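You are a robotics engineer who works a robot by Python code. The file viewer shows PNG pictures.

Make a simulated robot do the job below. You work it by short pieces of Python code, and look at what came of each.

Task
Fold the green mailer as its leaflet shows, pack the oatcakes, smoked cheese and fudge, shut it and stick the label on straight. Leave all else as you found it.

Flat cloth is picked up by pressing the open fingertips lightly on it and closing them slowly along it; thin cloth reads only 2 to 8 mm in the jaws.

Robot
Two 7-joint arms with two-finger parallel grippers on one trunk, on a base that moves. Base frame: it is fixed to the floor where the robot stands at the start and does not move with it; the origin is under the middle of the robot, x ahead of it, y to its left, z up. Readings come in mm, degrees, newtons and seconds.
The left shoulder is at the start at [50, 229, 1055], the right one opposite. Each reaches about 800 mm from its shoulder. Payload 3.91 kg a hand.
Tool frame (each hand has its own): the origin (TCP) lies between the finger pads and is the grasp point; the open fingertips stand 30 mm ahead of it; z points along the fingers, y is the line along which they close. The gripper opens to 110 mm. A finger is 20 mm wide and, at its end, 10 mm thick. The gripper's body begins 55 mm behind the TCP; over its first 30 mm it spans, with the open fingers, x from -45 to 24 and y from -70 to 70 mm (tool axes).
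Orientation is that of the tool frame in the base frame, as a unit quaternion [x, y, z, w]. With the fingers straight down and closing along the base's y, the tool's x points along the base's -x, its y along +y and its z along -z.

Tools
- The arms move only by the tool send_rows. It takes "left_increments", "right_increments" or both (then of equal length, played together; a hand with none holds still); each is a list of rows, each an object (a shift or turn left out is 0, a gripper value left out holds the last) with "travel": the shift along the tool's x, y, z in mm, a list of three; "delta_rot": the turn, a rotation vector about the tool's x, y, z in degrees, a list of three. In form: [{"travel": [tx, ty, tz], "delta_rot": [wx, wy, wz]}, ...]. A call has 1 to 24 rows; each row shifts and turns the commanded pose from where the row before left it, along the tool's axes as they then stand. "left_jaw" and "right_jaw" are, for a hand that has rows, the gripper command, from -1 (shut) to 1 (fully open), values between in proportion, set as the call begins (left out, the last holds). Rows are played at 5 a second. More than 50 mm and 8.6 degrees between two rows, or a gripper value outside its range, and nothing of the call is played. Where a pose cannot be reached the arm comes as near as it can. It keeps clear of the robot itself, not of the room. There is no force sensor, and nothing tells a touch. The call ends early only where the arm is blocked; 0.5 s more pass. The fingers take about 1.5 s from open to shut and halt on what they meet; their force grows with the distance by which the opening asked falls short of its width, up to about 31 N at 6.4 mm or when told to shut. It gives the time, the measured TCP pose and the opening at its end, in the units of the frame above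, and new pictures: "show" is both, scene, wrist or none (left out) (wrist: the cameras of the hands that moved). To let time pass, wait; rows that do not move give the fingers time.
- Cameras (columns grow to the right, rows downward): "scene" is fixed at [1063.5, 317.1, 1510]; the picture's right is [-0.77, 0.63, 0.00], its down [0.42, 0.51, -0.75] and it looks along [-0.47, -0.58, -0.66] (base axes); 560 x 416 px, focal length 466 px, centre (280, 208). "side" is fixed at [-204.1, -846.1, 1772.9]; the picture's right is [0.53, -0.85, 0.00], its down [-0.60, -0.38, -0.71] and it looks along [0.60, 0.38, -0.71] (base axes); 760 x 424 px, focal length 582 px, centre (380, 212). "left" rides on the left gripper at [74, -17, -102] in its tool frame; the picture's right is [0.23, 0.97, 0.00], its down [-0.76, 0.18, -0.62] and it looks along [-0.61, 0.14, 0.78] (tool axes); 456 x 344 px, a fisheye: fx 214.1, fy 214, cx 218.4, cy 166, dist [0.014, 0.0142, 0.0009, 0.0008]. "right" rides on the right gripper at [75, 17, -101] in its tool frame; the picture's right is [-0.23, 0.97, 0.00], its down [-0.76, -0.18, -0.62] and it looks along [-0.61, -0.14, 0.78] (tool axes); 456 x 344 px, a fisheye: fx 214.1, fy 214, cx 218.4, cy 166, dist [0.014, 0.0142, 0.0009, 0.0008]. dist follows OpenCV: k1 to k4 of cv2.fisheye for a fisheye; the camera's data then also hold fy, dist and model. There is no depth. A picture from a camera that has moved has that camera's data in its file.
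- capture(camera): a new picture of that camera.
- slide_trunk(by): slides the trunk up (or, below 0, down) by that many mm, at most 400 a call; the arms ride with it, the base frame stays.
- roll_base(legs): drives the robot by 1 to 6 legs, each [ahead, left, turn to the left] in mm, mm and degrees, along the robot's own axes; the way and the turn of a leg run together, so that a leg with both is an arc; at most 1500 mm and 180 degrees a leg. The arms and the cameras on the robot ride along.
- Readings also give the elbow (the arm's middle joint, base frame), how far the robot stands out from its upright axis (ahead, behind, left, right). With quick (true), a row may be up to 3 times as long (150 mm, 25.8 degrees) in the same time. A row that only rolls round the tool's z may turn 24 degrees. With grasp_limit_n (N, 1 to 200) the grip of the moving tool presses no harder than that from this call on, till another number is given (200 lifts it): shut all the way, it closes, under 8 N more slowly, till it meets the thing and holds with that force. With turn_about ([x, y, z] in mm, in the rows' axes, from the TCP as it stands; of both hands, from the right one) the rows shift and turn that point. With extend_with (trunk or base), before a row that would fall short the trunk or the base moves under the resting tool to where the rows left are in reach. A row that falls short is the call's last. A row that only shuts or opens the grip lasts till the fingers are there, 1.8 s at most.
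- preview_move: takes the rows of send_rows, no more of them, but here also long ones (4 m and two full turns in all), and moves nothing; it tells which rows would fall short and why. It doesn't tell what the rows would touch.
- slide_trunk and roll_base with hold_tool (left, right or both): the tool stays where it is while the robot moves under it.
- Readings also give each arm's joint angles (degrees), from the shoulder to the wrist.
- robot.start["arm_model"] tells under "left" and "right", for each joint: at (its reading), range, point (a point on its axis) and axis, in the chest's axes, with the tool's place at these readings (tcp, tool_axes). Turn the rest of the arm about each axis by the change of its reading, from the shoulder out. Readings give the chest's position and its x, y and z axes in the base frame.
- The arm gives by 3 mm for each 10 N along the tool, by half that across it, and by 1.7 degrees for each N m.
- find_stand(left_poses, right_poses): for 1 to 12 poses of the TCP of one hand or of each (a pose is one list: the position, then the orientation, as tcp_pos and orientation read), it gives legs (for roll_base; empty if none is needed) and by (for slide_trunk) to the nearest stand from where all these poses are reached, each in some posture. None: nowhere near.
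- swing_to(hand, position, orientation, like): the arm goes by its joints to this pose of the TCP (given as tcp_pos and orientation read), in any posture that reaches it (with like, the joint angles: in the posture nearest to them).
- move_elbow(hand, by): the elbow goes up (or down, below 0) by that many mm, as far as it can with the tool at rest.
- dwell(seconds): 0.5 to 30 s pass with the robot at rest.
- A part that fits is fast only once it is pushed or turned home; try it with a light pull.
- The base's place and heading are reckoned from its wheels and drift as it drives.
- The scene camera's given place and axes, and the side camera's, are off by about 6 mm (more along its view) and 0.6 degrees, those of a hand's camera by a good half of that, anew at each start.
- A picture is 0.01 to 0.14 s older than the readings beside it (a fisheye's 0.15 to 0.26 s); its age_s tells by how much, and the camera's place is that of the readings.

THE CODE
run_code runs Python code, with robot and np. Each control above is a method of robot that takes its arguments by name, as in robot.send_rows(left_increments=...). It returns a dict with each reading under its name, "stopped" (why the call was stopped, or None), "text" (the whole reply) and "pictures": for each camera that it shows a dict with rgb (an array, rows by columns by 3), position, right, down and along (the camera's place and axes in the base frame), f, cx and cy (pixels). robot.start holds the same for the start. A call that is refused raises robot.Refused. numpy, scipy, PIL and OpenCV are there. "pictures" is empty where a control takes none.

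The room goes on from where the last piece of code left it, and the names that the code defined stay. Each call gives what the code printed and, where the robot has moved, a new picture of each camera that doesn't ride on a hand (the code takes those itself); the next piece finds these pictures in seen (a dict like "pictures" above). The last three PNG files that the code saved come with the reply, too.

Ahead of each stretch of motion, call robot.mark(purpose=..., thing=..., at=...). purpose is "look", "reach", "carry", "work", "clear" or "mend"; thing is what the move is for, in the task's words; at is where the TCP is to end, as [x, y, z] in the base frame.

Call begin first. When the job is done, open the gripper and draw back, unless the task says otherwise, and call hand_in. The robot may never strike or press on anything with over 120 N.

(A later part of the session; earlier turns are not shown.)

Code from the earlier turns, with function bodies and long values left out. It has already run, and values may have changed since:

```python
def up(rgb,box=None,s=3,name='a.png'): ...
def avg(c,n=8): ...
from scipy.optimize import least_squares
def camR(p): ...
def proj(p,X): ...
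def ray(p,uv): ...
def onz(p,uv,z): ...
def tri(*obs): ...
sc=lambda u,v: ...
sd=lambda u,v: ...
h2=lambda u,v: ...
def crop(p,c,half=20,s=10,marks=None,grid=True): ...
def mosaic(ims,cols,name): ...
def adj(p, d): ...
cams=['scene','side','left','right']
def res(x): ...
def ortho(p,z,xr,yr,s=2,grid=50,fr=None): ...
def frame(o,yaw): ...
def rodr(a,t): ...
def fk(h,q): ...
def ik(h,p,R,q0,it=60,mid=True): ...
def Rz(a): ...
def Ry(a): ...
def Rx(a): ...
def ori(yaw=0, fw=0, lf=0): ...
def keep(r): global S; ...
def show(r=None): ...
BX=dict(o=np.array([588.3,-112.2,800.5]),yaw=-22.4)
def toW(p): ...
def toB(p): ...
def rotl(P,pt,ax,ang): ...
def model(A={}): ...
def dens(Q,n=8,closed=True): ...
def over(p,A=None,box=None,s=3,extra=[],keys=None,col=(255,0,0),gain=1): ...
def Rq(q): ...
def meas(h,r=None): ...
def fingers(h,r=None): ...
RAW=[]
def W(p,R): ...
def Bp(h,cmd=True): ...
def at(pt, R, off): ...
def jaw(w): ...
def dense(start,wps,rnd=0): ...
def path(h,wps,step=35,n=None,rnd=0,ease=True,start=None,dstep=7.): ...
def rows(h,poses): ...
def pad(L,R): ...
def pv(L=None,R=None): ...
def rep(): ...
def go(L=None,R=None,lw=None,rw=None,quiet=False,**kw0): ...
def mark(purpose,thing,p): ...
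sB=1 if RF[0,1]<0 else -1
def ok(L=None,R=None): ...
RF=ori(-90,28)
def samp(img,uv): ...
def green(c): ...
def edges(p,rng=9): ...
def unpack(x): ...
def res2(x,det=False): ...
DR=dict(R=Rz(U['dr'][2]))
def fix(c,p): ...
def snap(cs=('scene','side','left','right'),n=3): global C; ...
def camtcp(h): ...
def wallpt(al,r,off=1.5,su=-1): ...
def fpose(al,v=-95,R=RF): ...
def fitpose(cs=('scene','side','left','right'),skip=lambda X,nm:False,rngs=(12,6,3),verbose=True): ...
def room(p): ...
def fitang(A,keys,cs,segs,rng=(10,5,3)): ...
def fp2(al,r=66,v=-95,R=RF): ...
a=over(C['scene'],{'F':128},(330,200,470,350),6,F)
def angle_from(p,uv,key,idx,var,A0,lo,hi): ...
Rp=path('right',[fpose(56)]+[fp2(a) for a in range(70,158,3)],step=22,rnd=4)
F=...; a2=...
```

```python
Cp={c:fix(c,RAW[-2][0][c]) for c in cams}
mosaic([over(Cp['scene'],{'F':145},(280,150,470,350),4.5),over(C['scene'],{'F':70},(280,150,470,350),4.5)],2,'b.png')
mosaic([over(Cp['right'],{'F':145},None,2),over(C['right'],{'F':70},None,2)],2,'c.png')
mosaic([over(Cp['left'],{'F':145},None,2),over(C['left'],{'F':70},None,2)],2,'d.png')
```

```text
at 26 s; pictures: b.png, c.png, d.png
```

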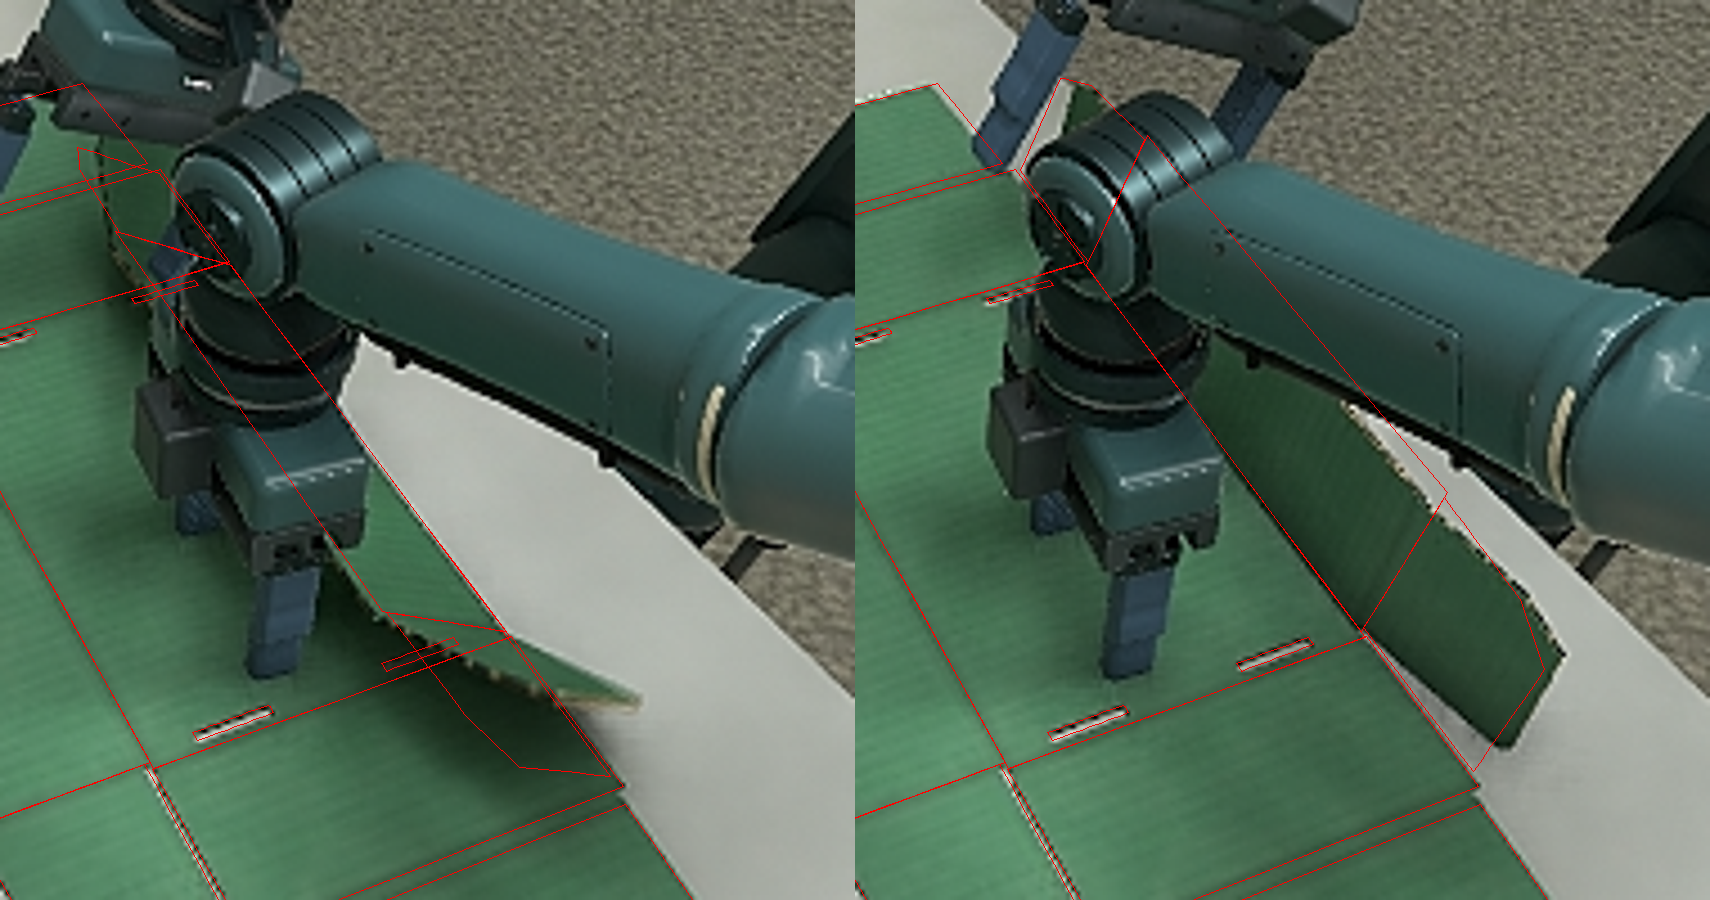

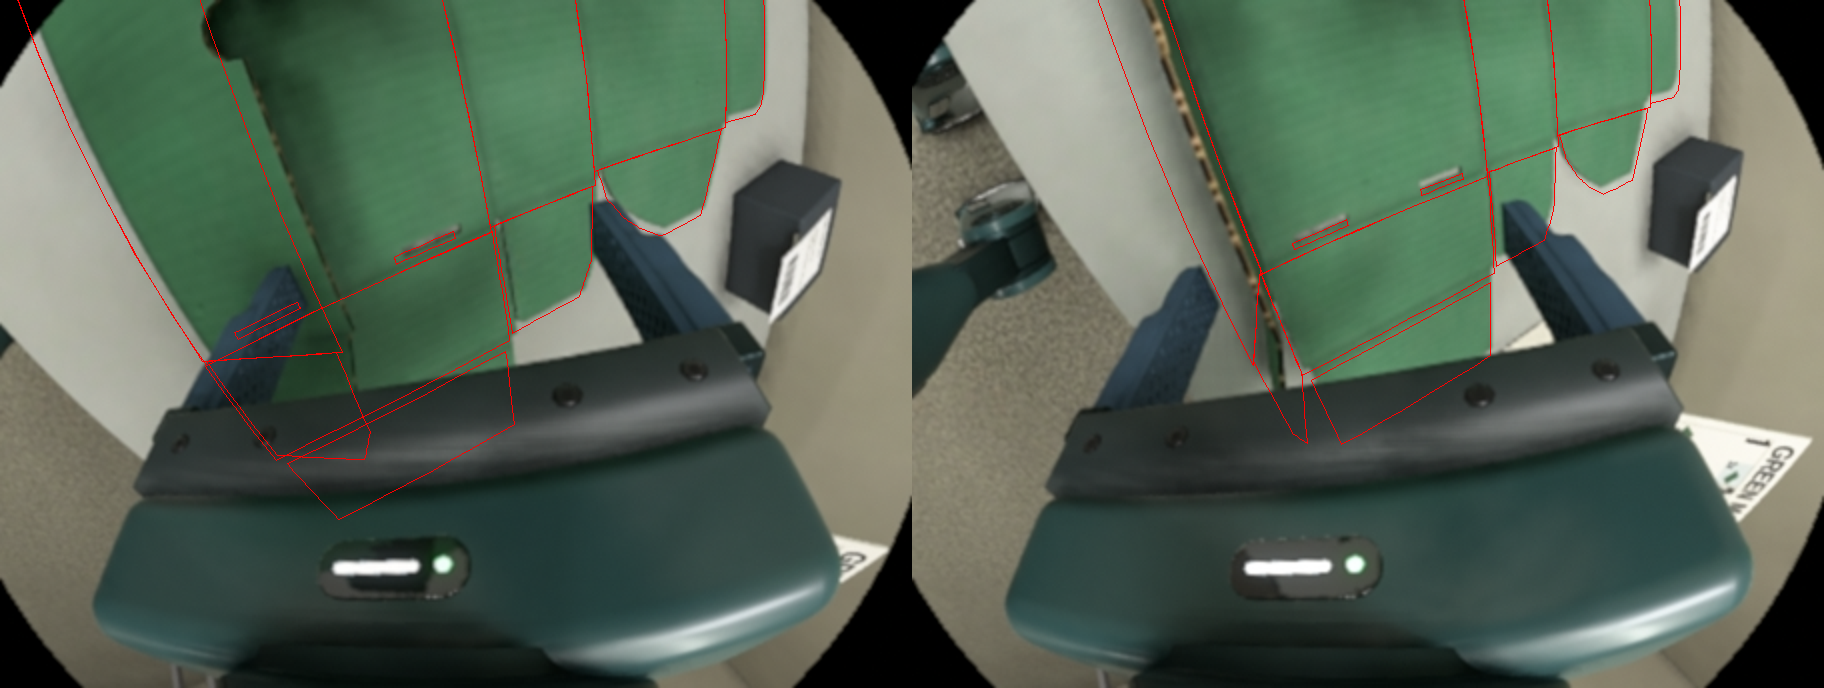

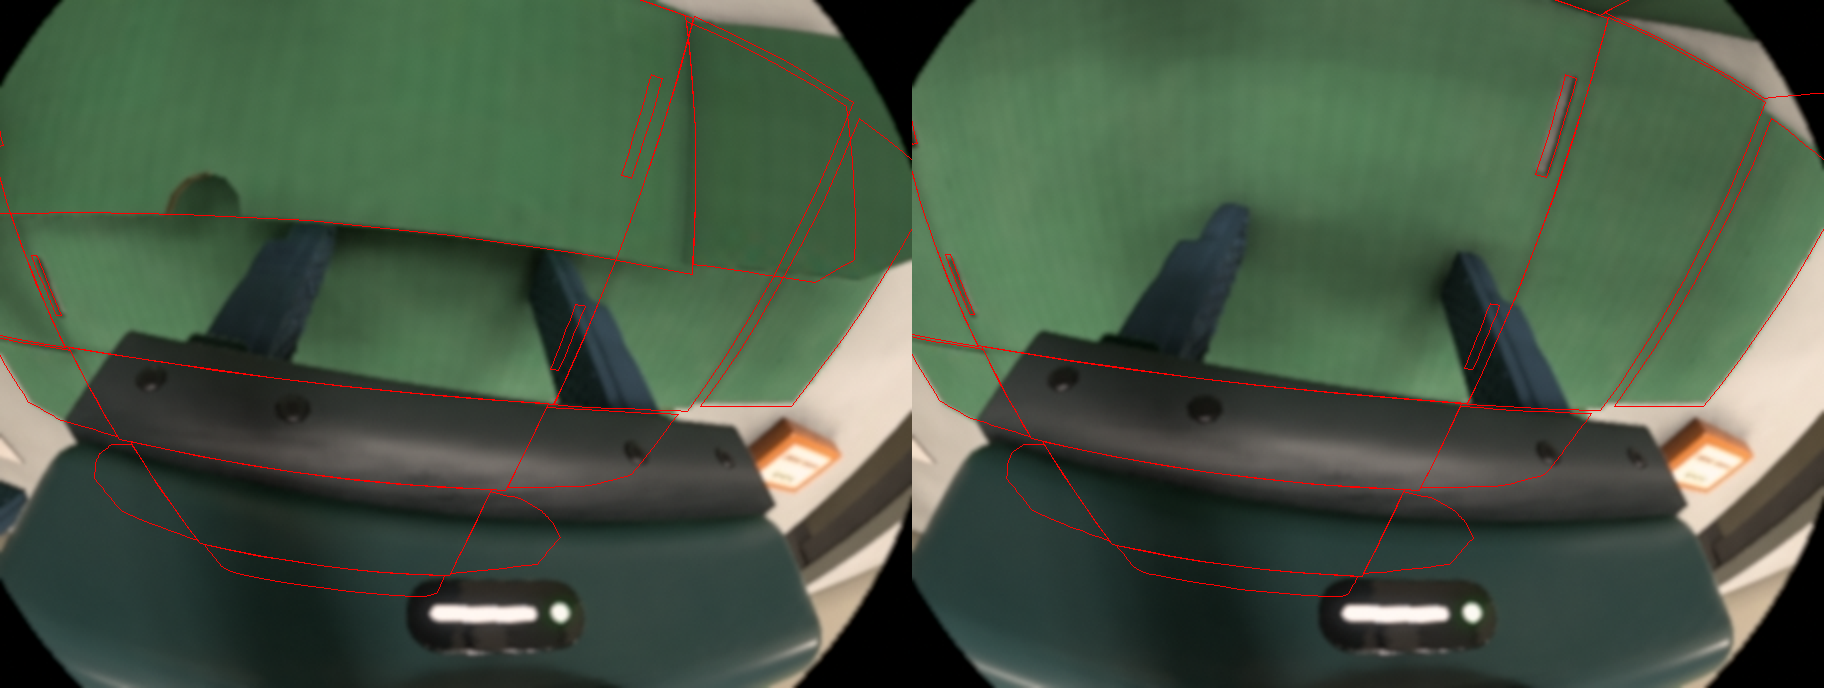

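```python
def fitpts(obs,A0,vars_):
    # obs: (camera, uv, panel, corner index or weights)
    def f(x):
        m=model({**A0,**dict(zip(vars_,x))}); return np.concatenate([proj(p,toW(m[k][i]))-uv for p,uv,k,i in obs])
    s=least_squares(f,[A0.get(v,0.) for v in vars_]); print(dict(zip(vars_,np.round(s.x,1).tolist())),s.fun); return {**A0,**dict(zip(vars_,s.x))}
q=lambda u,v,o=0:np.array([280+(u-o)/4.5,150+v/4.5])
fitpts([(Cp['scene'],q(640,705),'Fl',2),(Cp['scene'],q(385,613),'F',2)],{'F':145,'Fl':-30},['F','Fl'])
A=fitpts([(C['scene'],q(1563,655,855),'Fl',2),(C['scene'],q(1510,750,855),'Fl',1),(C['scene'],q(1425,505,855),'F',2)],{'F':80,'Fl':-10},['F','Fl'])
A['Fr']=A['Fl']
mosaic([over(C['scene'],A,(280,150,470,350),4.5),over(C['right'],A,(60,0,260,220),4)],2,'b.png')
over(C['side'],A,(190,90,420,280),5).save('c.png')
```

```text
{'F': 135.5, 'Fl': -23.8} [-11.6  -5.4   4.2  -5.5]
{'F': 79.7, 'Fl': -16.5} [ 0.3  0.2  0.4  0.7 -0.7 -1.9]
at 26 s; pictures: b.png, c.png
```

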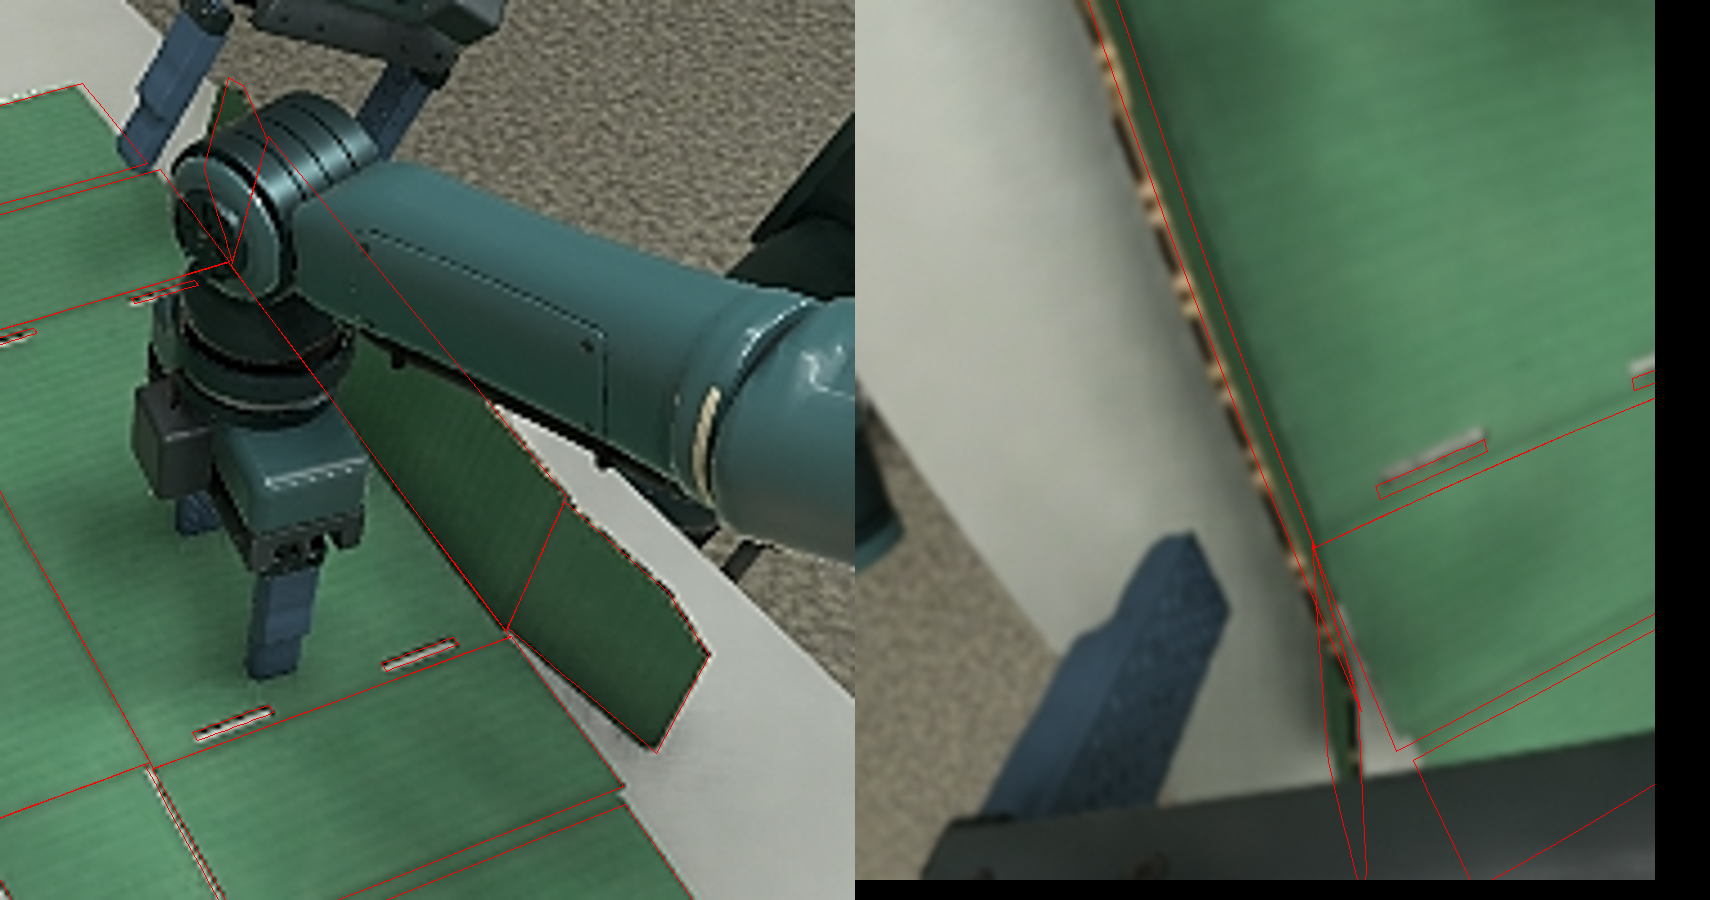

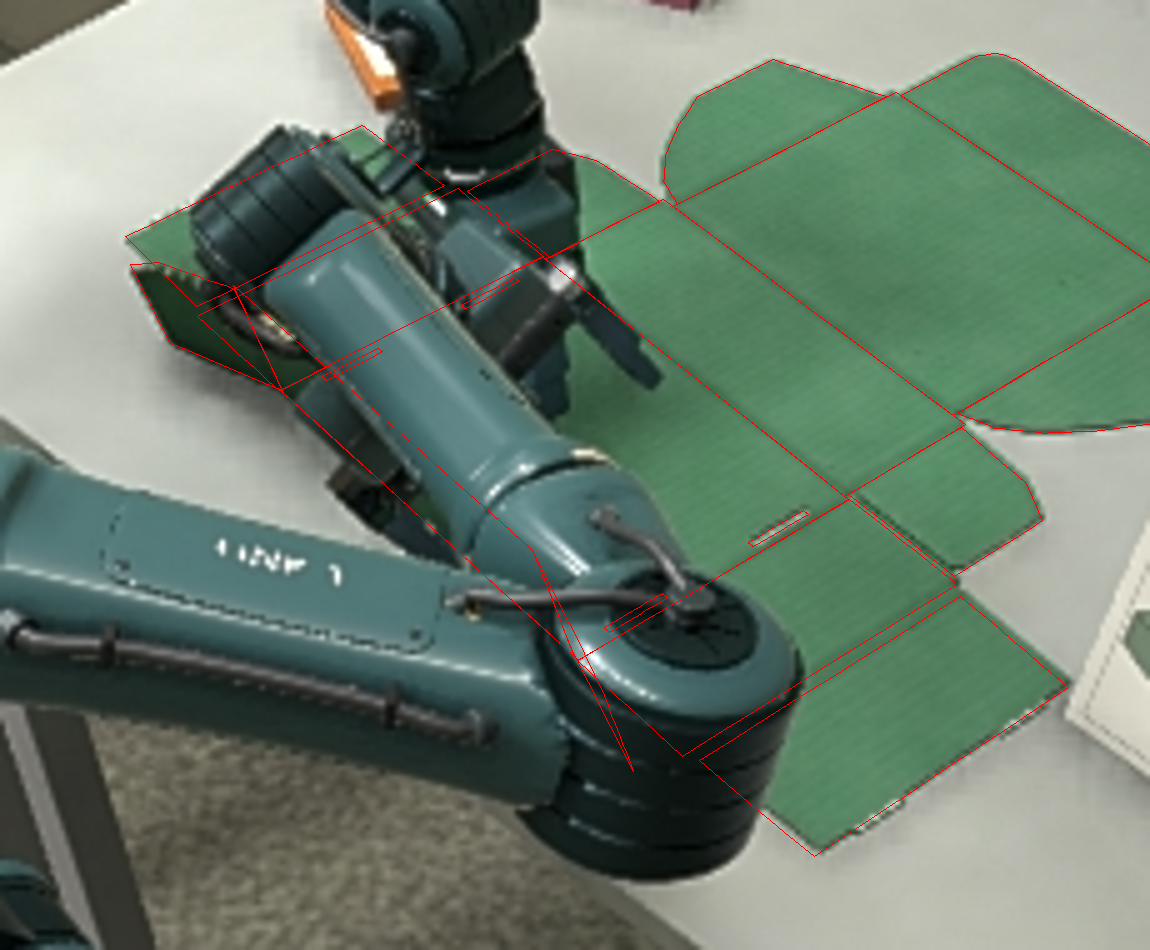

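```python
def boxpts(x,y,z,n=4): return np.array([[a,b,c] for a in np.linspace(*x,n) for b in np.linspace(*y,n) for c in np.linspace(*z,n)])
def cyl(r,z,n=12,m=3): return np.array([[r*np.cos(t),r*np.sin(t),c] for t in np.arange(n)*2*np.pi/n for c in np.linspace(*z,m)])
def handpts(h,w,fing=True):
    s=-1 if h=='left' else 1
    Q=[boxpts((-26,24),(-max(62,w/2+18),max(62,w/2+18)),(-78,-55),6),boxpts((-45,-20),(-20,20),(-100,-55)),boxpts((-28,28),(-63,63),(-112,-78),6),cyl(44,(-140,-112)),cyl(52,(-228,-150),12,5),boxpts((62,102),(s*17-18,s*17+22),(-132,-92)),boxpts((30,70),(s*10-8,s*10+8),(-150,-115))]
    if fing:
        for k in(-1,1): Q+=[boxpts((-10,10),(k*w/2,k*(w/2+10)),(5,30),3),boxpts((-10,10),(k*w/2,k*(w/2+16)),(-55,5),4)]
    return np.vstack(Q)
from scipy.spatial import cKDTree
def quad(a,b,c,d,st=6):
    a,b,c,d=[np.asarray(k,float) for k in(a,b,c,d)]
    s=np.linspace(0,1,int(np.linalg.norm(b-a)/st)+2)[:,None,None];t=np.linspace(0,1,int(np.linalg.norm(d-a)/st)+2)[None,:,None]
    return ((1-s)*(1-t)*a+s*(1-t)*b+s*t*c+(1-s)*t*d).reshape(-1,3)
LEAF0=np.vstack([quad([581.7,-426.7,803],[726.6,-458.8,1062],[634.4,-864.9,1062],[490,-833,803]),quad([581.7,-426.7,801],[767,-466,801],[675,-872,801],[490,-833,801]),quad([567,-505,803],[737,-545,803],[680,-532,1000],[672,-530,1000]),quad([510,-755,803],[680,-792,803],[623,-780,1000],[615,-778,1000])])
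def leafgap(h,poses,w,arm=True):
    T=cKDTree(LEAF0@DR['R'].T+DR['t']); out=[];q=np.array(S[h+'_joint angles']); Ac=np.array(S['chest axes']).T; pc=np.array(S['chest position']); outa=[]
    for po in poses:
        p,R=W(*po); out.append(T.query(handpts(h,w)@R.T+p)[0].min())
        if arm:
            q,ep,er,pts=ik(h,Ac.T@(p-pc),Ac.T@R,q,30,False); pts=pts@Ac.T+pc
            outa.append(min(T.query(np.linspace(pts[3],pts[5],10))[0].min()-48,T.query(pts[3])[0]-70))
    return round(min(out)),(round(min(outa)) if arm else None)
ANG={'F':80,'Fl':-16.5,'Fr':-16.5}
pL,RL=Bp('left'); pR,RR=Bp('right')
dsh=np.array([-42,14,0.]); drot=-4
newB=lambda p:pL*[1,1,0]+dsh+Rz(drot)@(np.asarray(p,float)-pL*[1,1,0])
RE=Rz(drot)@ori(0,0,3)
tgt=at(newB((108,-212,28)),RE,(0,-55,30))
Rp=path('right',[(pR+[-4,0,38],RR),((-30,-125,140),ori(-55,14)),tgt],rnd=25)
Lp=[(pL,RL)]*3+path('left',[(pL+dsh,Rz(drot)@RL)],n=len(Rp)-4)
print(leafgap('right',Rp,110))
if ok(Lp,Rp):
    mark('reach','green mailer, right back ear',tgt[0]); go(Lp,Rp)
    o=toW(newB((0,0,0))); BX['o']=o; BX['yaw']+=drot
    snap(); fitpose(skip=lambda X,nm:X[0]<-82); rep(); F=fingers('left')+fingers('right')
    mosaic([over(C['left'],ANG,None,2,F),over(C['right'],ANG,None,2,F)],2,'a.png')
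```

```text
(84, 142)
15 rows: every row is in reach
left at [-27.4  77.4  30.8] err [ 5.1 -1.3  9.3] rot [-0.3 -0.8  0.1] w 69.7 q [  77.   26. -100.   98. -105.   76. -109.]
right at [  49.9 -151.5   61.5] err [-0.2 -0.5  0.6] rot [0.  0.2 0.1] w 110.0 q [  76.   31.  -89.   80.  -99.   80. -133.]
t 29.6 stopped None chest [182.2, 54.6, 1167.7]
pose [ 586.9 -100.7  -15.3] [82, 67, 12, 12] 0.08
left at [-0.9 69.1 30.8] err [ 5.1 -1.4  9.3] rot [-0.3 -0.8  0.1] w 69.7 q [  77.   26. -100.   98. -105.   76. -109.]
right at [  75.5 -160.1   61.5] err [-0.2 -0.5  0.6] rot [0.  0.2 0.1] w 110.0 q [  76.   31.  -89.   80.  -99.   80. -133.]
t 29.6 stopped None chest [182.2, 54.6, 1167.7]
at 30 s; pictures: scene, side, a.png
```

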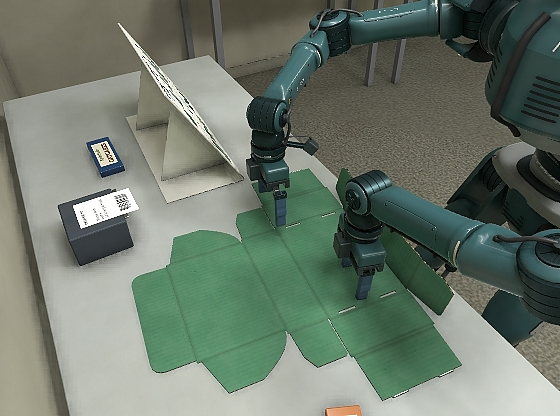

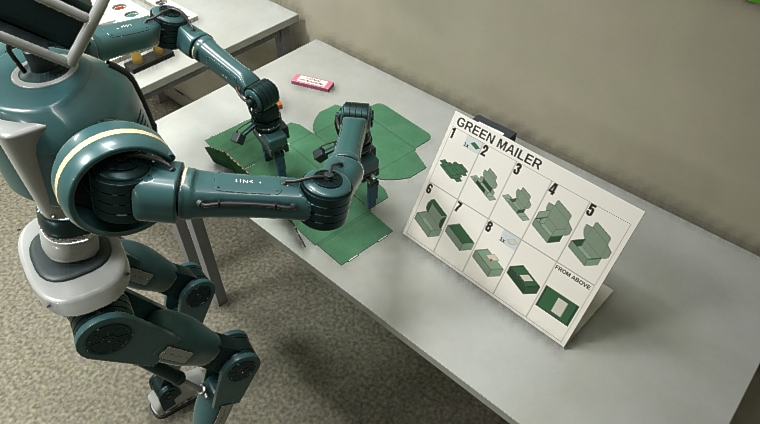

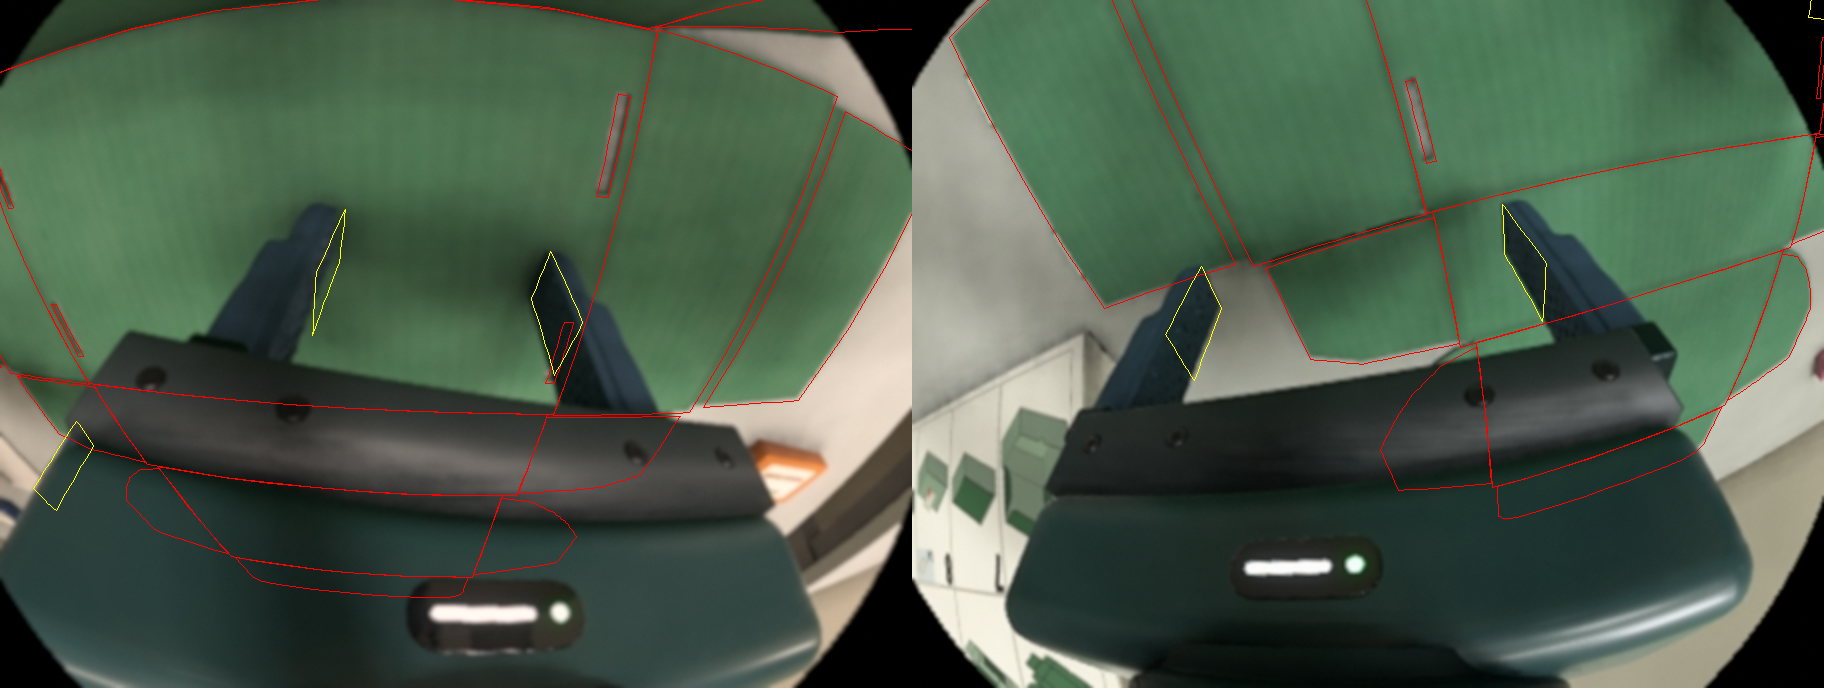

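```python
def arcpt(sv,hv,e,r,off,u,hz=-0.7):
    a=np.radians(e); return np.array([u,sv*(hv+r*np.cos(a)+off*np.sin(a)),hz+r*np.sin(a)-off*np.cos(a)])
def earR(e,w=110,u=108):
    r=np.interp(e,[0,30,65],[72.5,72.5,60]); th=np.interp(e,[0,30,60,75,110,145],[3,20,24,20,12,0]); off=np.interp(e,[0,10,65],[2.3,2.0,1.5])
    return at(arcpt(-1,123,e,r,off,u),ori(0,0,th),(0,-w/2,30))
pL,RL=Bp('left')
R3=ori(0,0,3)
Rp=path('right',[at((108,-207,8),R3,(0,-55,30))],step=16)+[at((108,-206,z),R3,(0,-55,30)) for z in(1,-2,-3)]+[at((108,v,-3),R3,(0,-55,30)) for v in(-202,-198.5,-196,-195.5)]+[earR(e) for e in(1.5,4,7,11,15,20,25,30)]
Lp=[(pL+[k,0,0],RL) for k in(1.5,3)]
print(leafgap('right',Rp+[earR(e) for e in(45,60,70)],110))
if ok(Lp,Rp):
    mark('work','green mailer, right back ear',Rp[-1][0]); go(Lp,Rp)
    snap(); F=fingers('left')+fingers('right'); A={**ANG,'Br':30}
    mosaic([over(C['right'],A,None,2,F),over(C['scene'],A,(200,140,340,260),6,F)],2,'a.png')
```

```text
(70, 96)
19 rows: every row is in reach
left at [-0.7 69.2 30.8] err [ 2.3 -1.3  9.3] rot [-0.1 -0.5  0.3] w 69.7 q [  77.   26. -100.   98. -105.   76. -109.]
right at [ 107.5 -146.1   82.3] err [-0.5 -0.8  1.3] rot [-0.7 -0.4 -0.1] w 110.0 q [  73.   30.  -81.   70.  -87.   75. -150.]
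t 33.9 stopped None chest [181.8, 54.6, 1167.8]
at 34 s; pictures: scene, side, a.png
```

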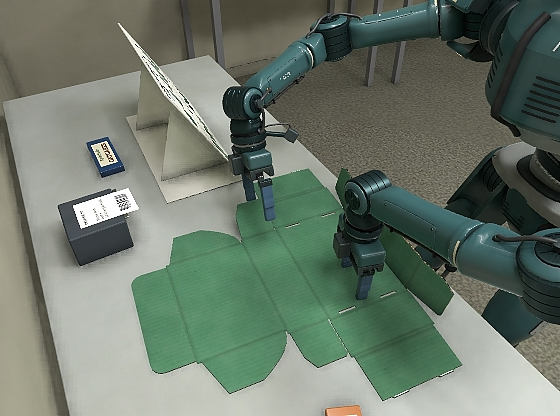

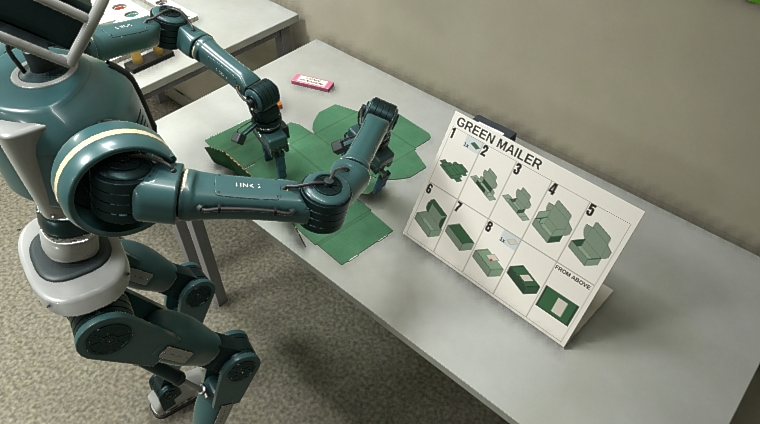

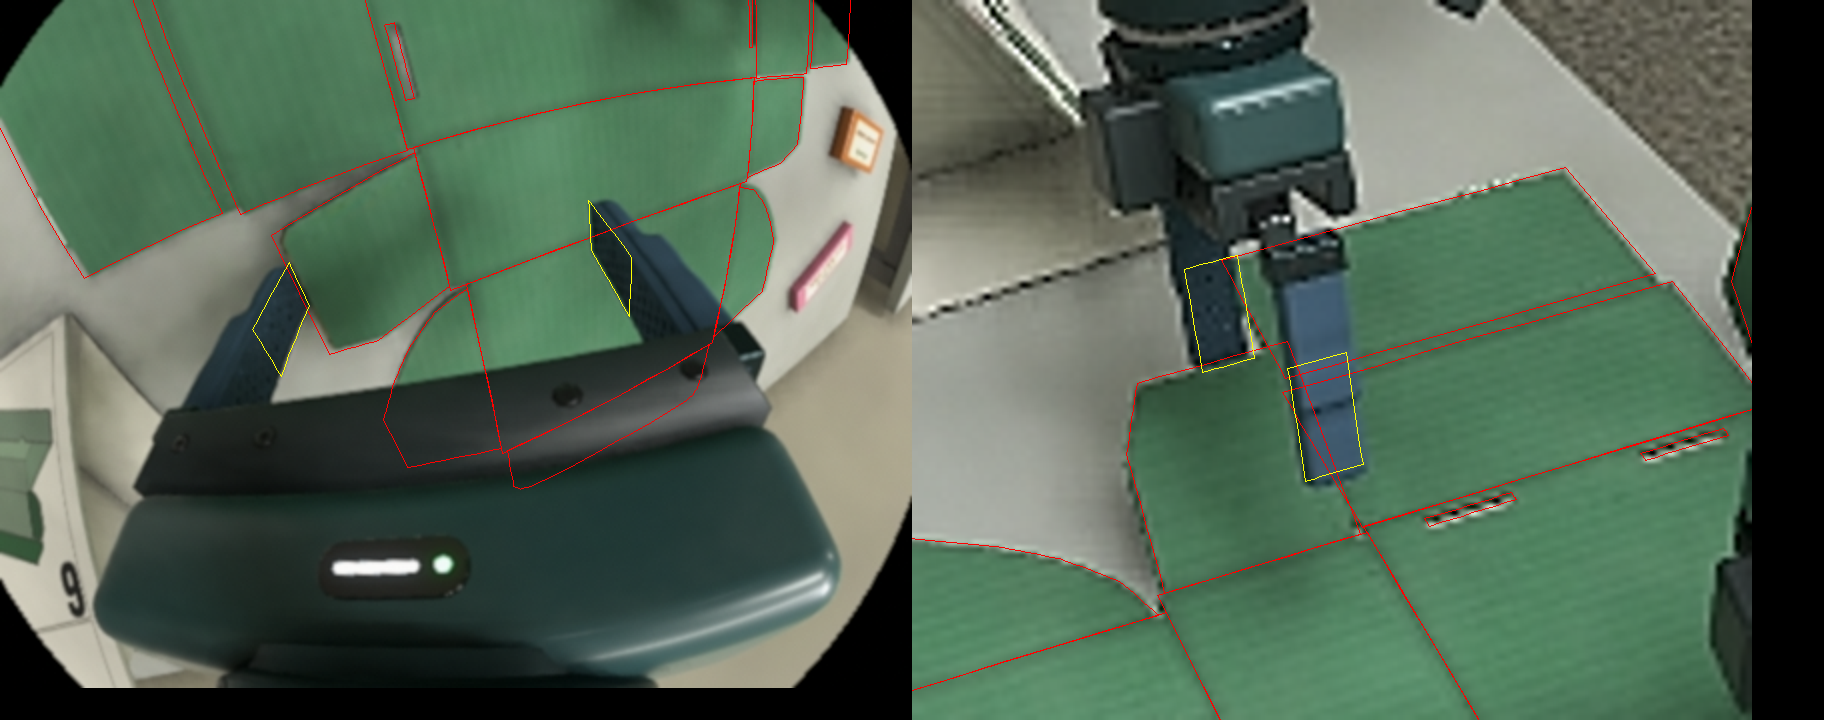

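```python
snap(('right','scene','side'),8)
a=over(C['right'],None,(120,100,190,185),10,gain=1.8); b=over(C['right'],A,(120,100,190,185),10,fingers('right'),gain=1.8)
mosaic([a,b],2,'a.png')
mosaic([over(C['scene'],None,(232,180,272,220),16,gain=1.5),over(C['side'],None,(360,165,400,205),16,gain=1.5)],2,'b.png')
fitpose(cs=('scene','side','right'),skip=lambda X,nm:X[0]<-82 or (nm in('ear','earT') and X[1]<0),rngs=(3,))
p,R=Bp('right',False); t=p+R@[0,-55,30]; print(t,np.hypot(t[1]+123,t[2]+.7),np.degrees(np.arctan2(t[2]+.7,-123-t[1])))
```

```text
pose [ 587.3 -100.5  -15.2] [79, 57, 20] 0.11
[ 106.9 -188.6   35.8] 75.07621532082234 29.05760086847859
at 34 s; pictures: a.png, b.png
```

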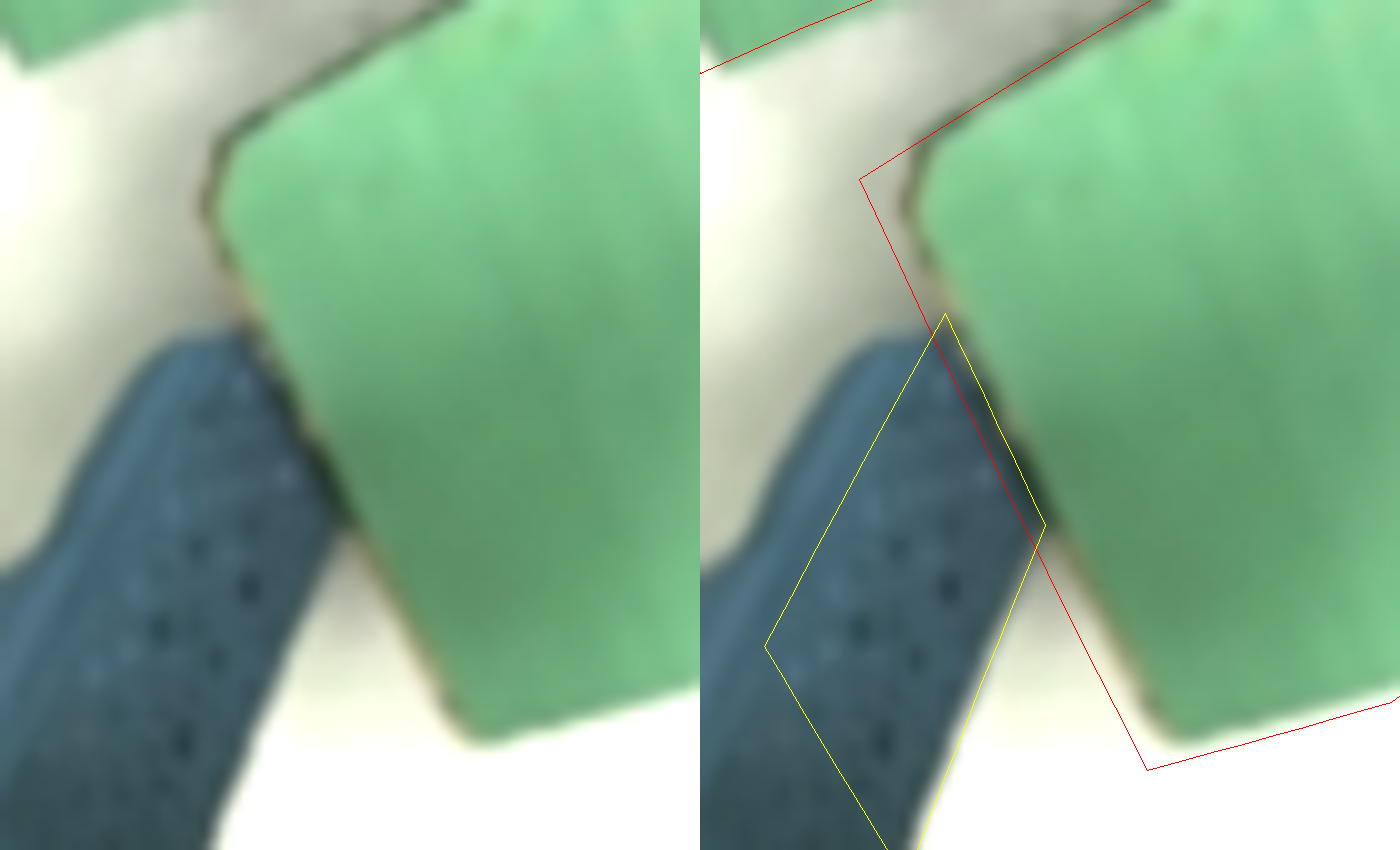

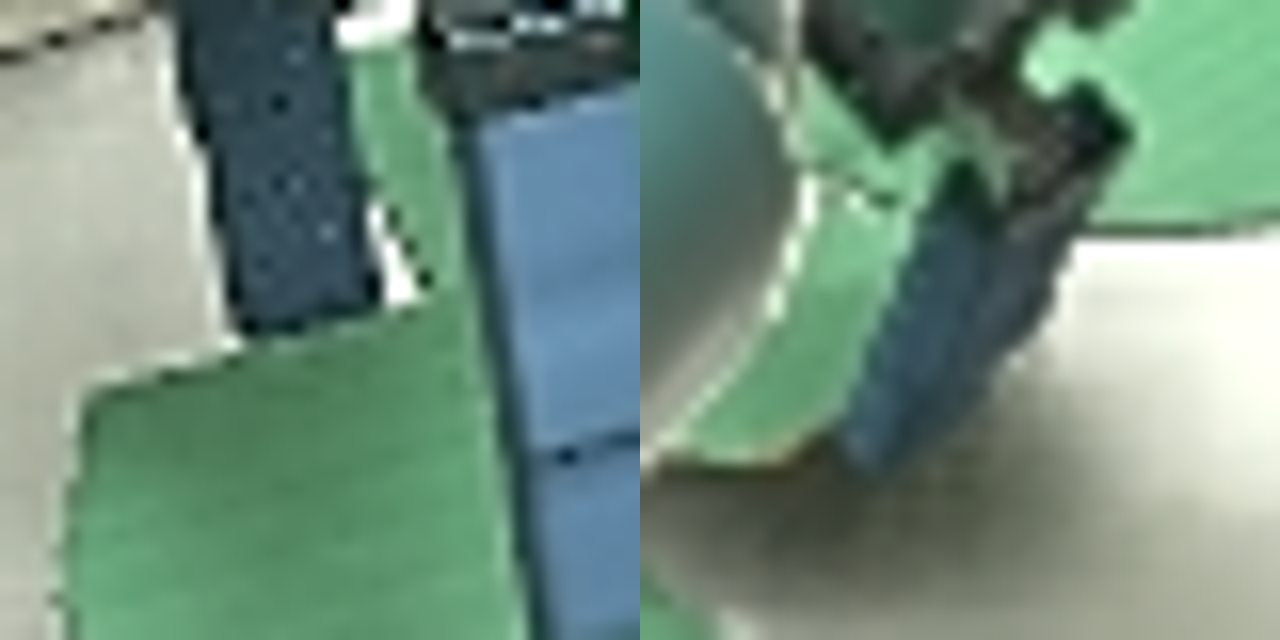

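```python
def earp(e,r,th,off=2.0,w=110,u=108): return at(arcpt(-1,123,e,r,off,u),ori(0,0,th),(0,-w/2,30))
Rp=[earp(34,72.5,24),earp(38,72.3,28),earp(42,72,31),earp(45,71,33),earp(47,70,33)]
print(leafgap('right',Rp,110))
if ok(None,Rp):
    go(R=Rp); snap(('right','scene','side'),4); A={**ANG,'Br':47}
    mosaic([over(C['right'],None,(120,100,190,185),8,gain=1.8),over(C['right'],A,(120,100,190,185),8,fingers('right'),gain=1.8)],2,'a.png')
    p,R=Bp('right',False); t=p+R@[0,-55,30]; print(t,np.hypot(t[1]+123,t[2]+.7),np.degrees(np.arctan2(t[2]+.7,-123-t[1])))
```

```text
(60, 76)
5 rows: every row is in reach
left at [-0.9 69.  30.8] err [ 2.3 -1.2  9.3] rot [-0.1 -0.6  0.3] w 69.7 q [  77.   26. -100.   98. -105.   76. -109.]
right at [ 107.6 -145.4  107.8] err [-0.4 -3.   3.5] rot [-1.1 -0.2 -0.1] w 110.0 q [  71.   33.  -74.   69.  -78.   75. -157.]
t 35.4 stopped None chest [181.4, 54.7, 1167.8]
[ 107.7 -176.3   53.3] 75.82181661183883 45.37035009750677
at 35 s; pictures: scene, side, a.png
```

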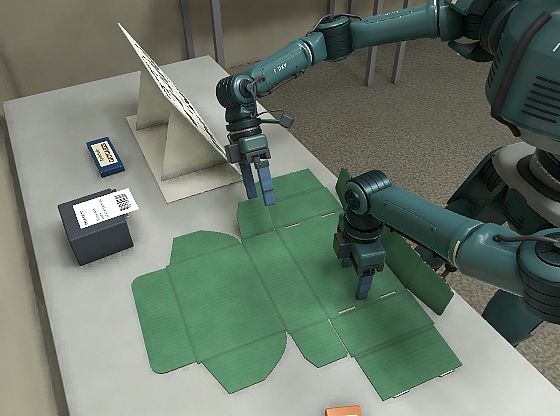

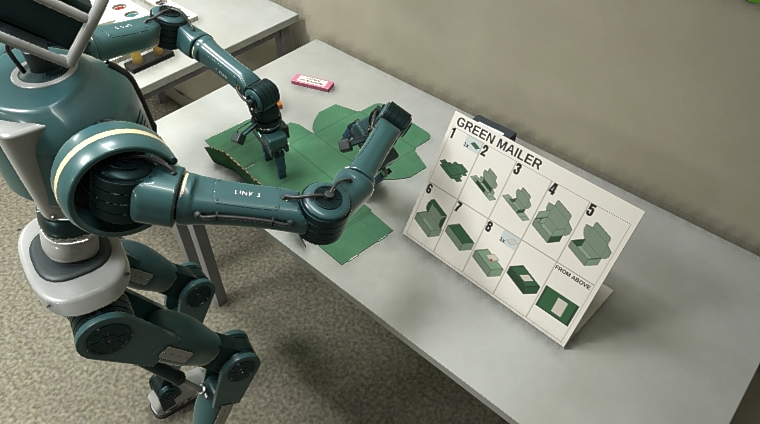

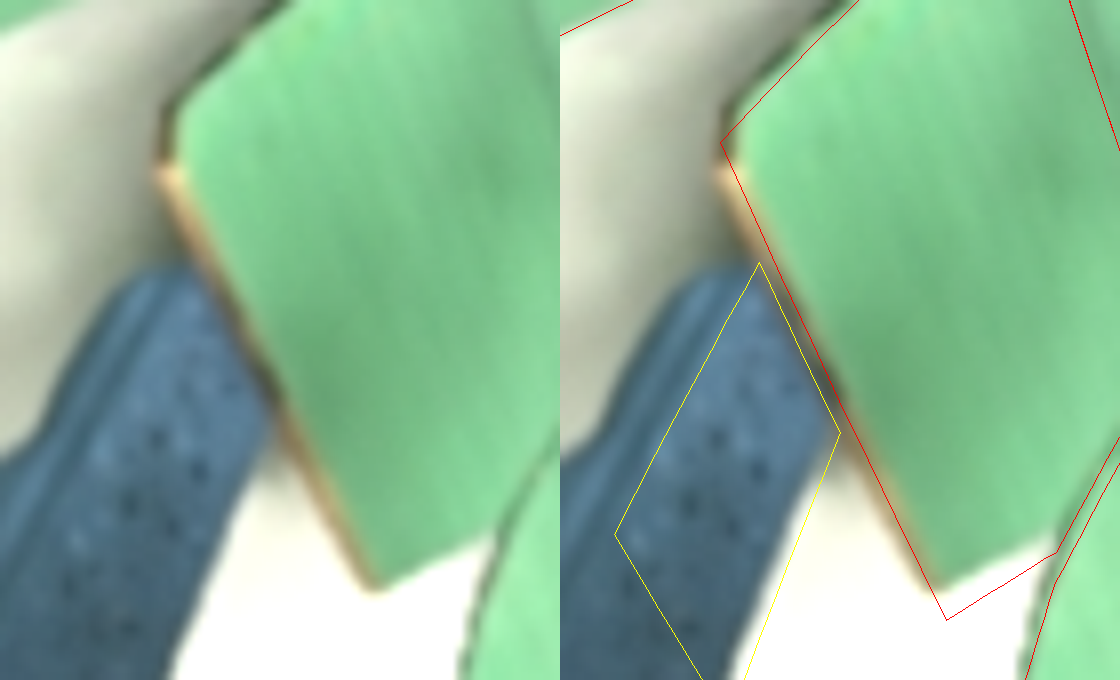

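```python
Rp=[earp(43,75,32),earp(36,81,31),earp(26,84,30),earp(15,84,30,0),earp(8,83,30,0),earp(6,82,30,0)]
print(leafgap('right',Rp,110))
if ok(None,Rp):
    mark('work','green mailer, right back ear',Rp[-1][0])
    go(R=Rp); snap(('right','scene','side'),4); A={**ANG,'Br':15}
    mosaic([over(C['right'],A,None,2,fingers('right')),over(C['scene'],A,(200,140,340,260),6,fingers('right'))],2,'a.png')
```

```text
(31, 52)
6 rows: every row is in reach
left at [-0.9 69.  30.8] err [ 2.3 -1.2  9.3] rot [-0.1 -0.5  0.3] w 69.7 q [  77.   25. -100.   98. -105.   76. -109.]
right at [ 109.1 -172.9   61.4] err [ 1.1 -0.9  0. ] rot [ 0.3 -0.  -0.1] w 110.0 q [  67.   33.  -75.   64.  -79.   73. -163.]
t 36.9 stopped None chest [181.9, 54.9, 1167.8]
at 37 s; pictures: scene, side, a.png
```

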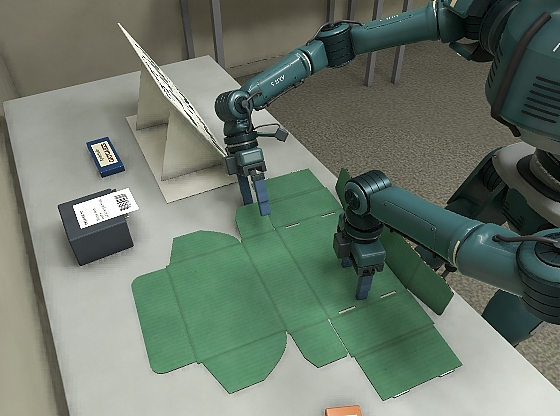

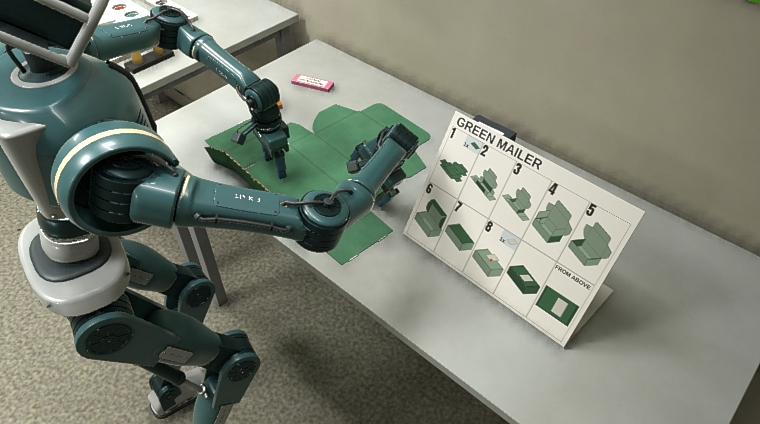

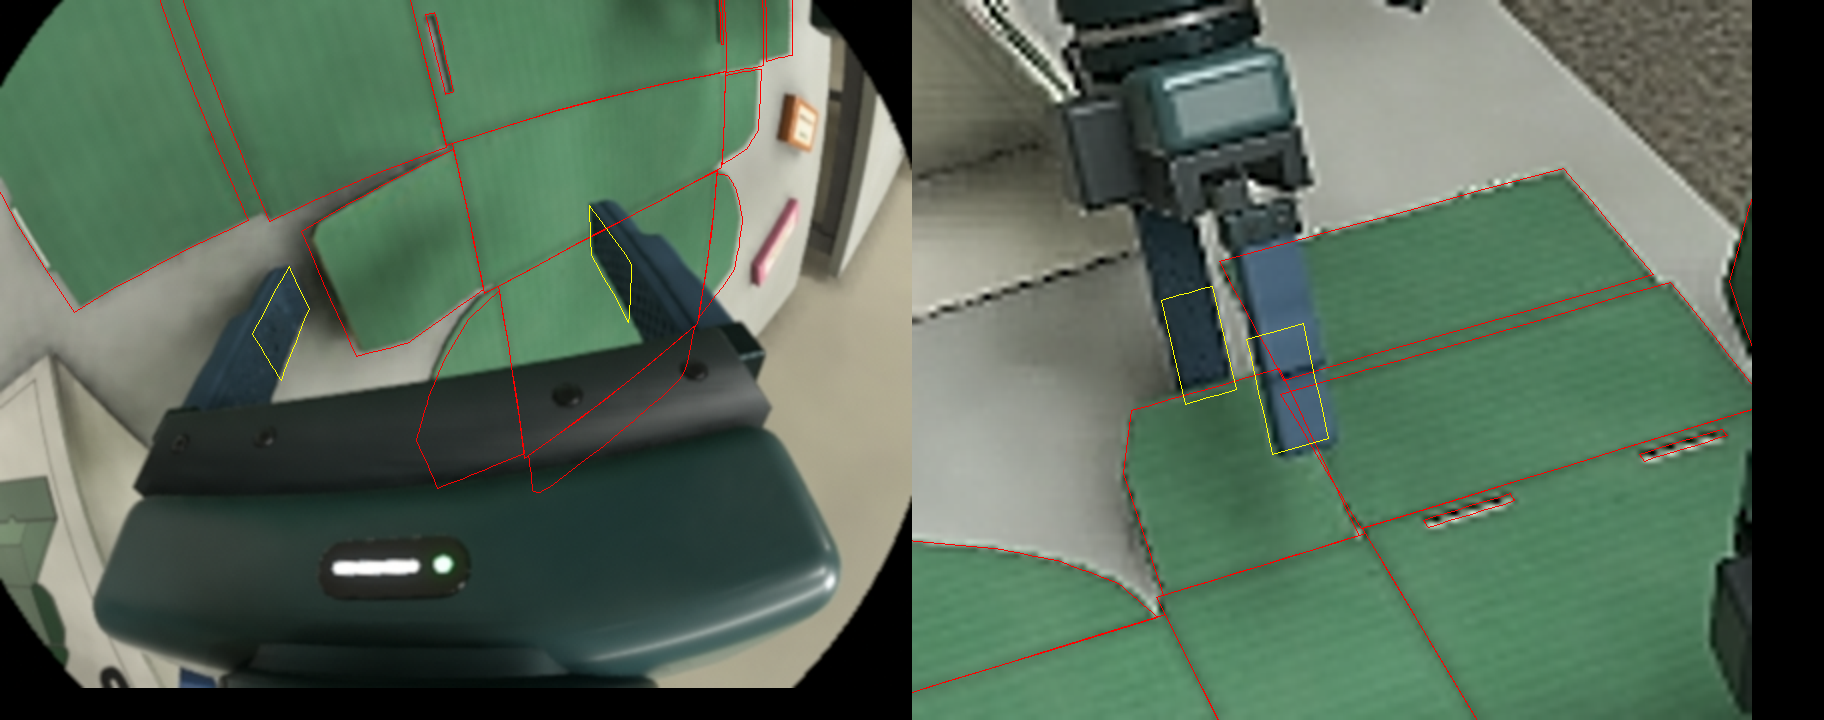

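```python
R30=ori(0,0,30)
def earS(e,u=108):
    if e<=60: return at(arcpt(-1,123,e,76,1.5,u),R30,(0,-55,16))
    return at(arcpt(-1,123,e,62,1.5,u),R30,(0,-55,30))
Rp=path('right',[earS(e) for e in list(range(14,130,4))],step=15,rnd=4)+[earS(e) for e in(133,139,143)]
print(leafgap('right',Rp,110))
if ok(None,Rp):
    mark('work','green mailer, right back ear',Rp[-1][0])
    go(R=Rp); snap(('right','scene','side'),3); A={**ANG,'Br':143}
    mosaic([over(C['right'],A,None,2,fingers('right')),over(C['scene'],A,(200,140,340,260),6,fingers('right'))],2,'a.png')
```

```text
(36, 54)
14 rows: every row is in reach
left at [-0.9 69.  30.8] err [ 2.3 -1.2  9.3] rot [-0.1 -0.5  0.3] w 69.7 q [  77.   25. -100.   98. -105.   76. -109.]
right at [107.7 -40.8  91.8] err [-0.3  0.9  0.5] rot [-0.  -0.2  0. ] w 110.0 q [  71.   21.  -79.   68.  -84.   69. -146.]
t 40.1 stopped None chest [182.0, 55.8, 1169.5]
at 40 s; pictures: scene, side, a.png
```

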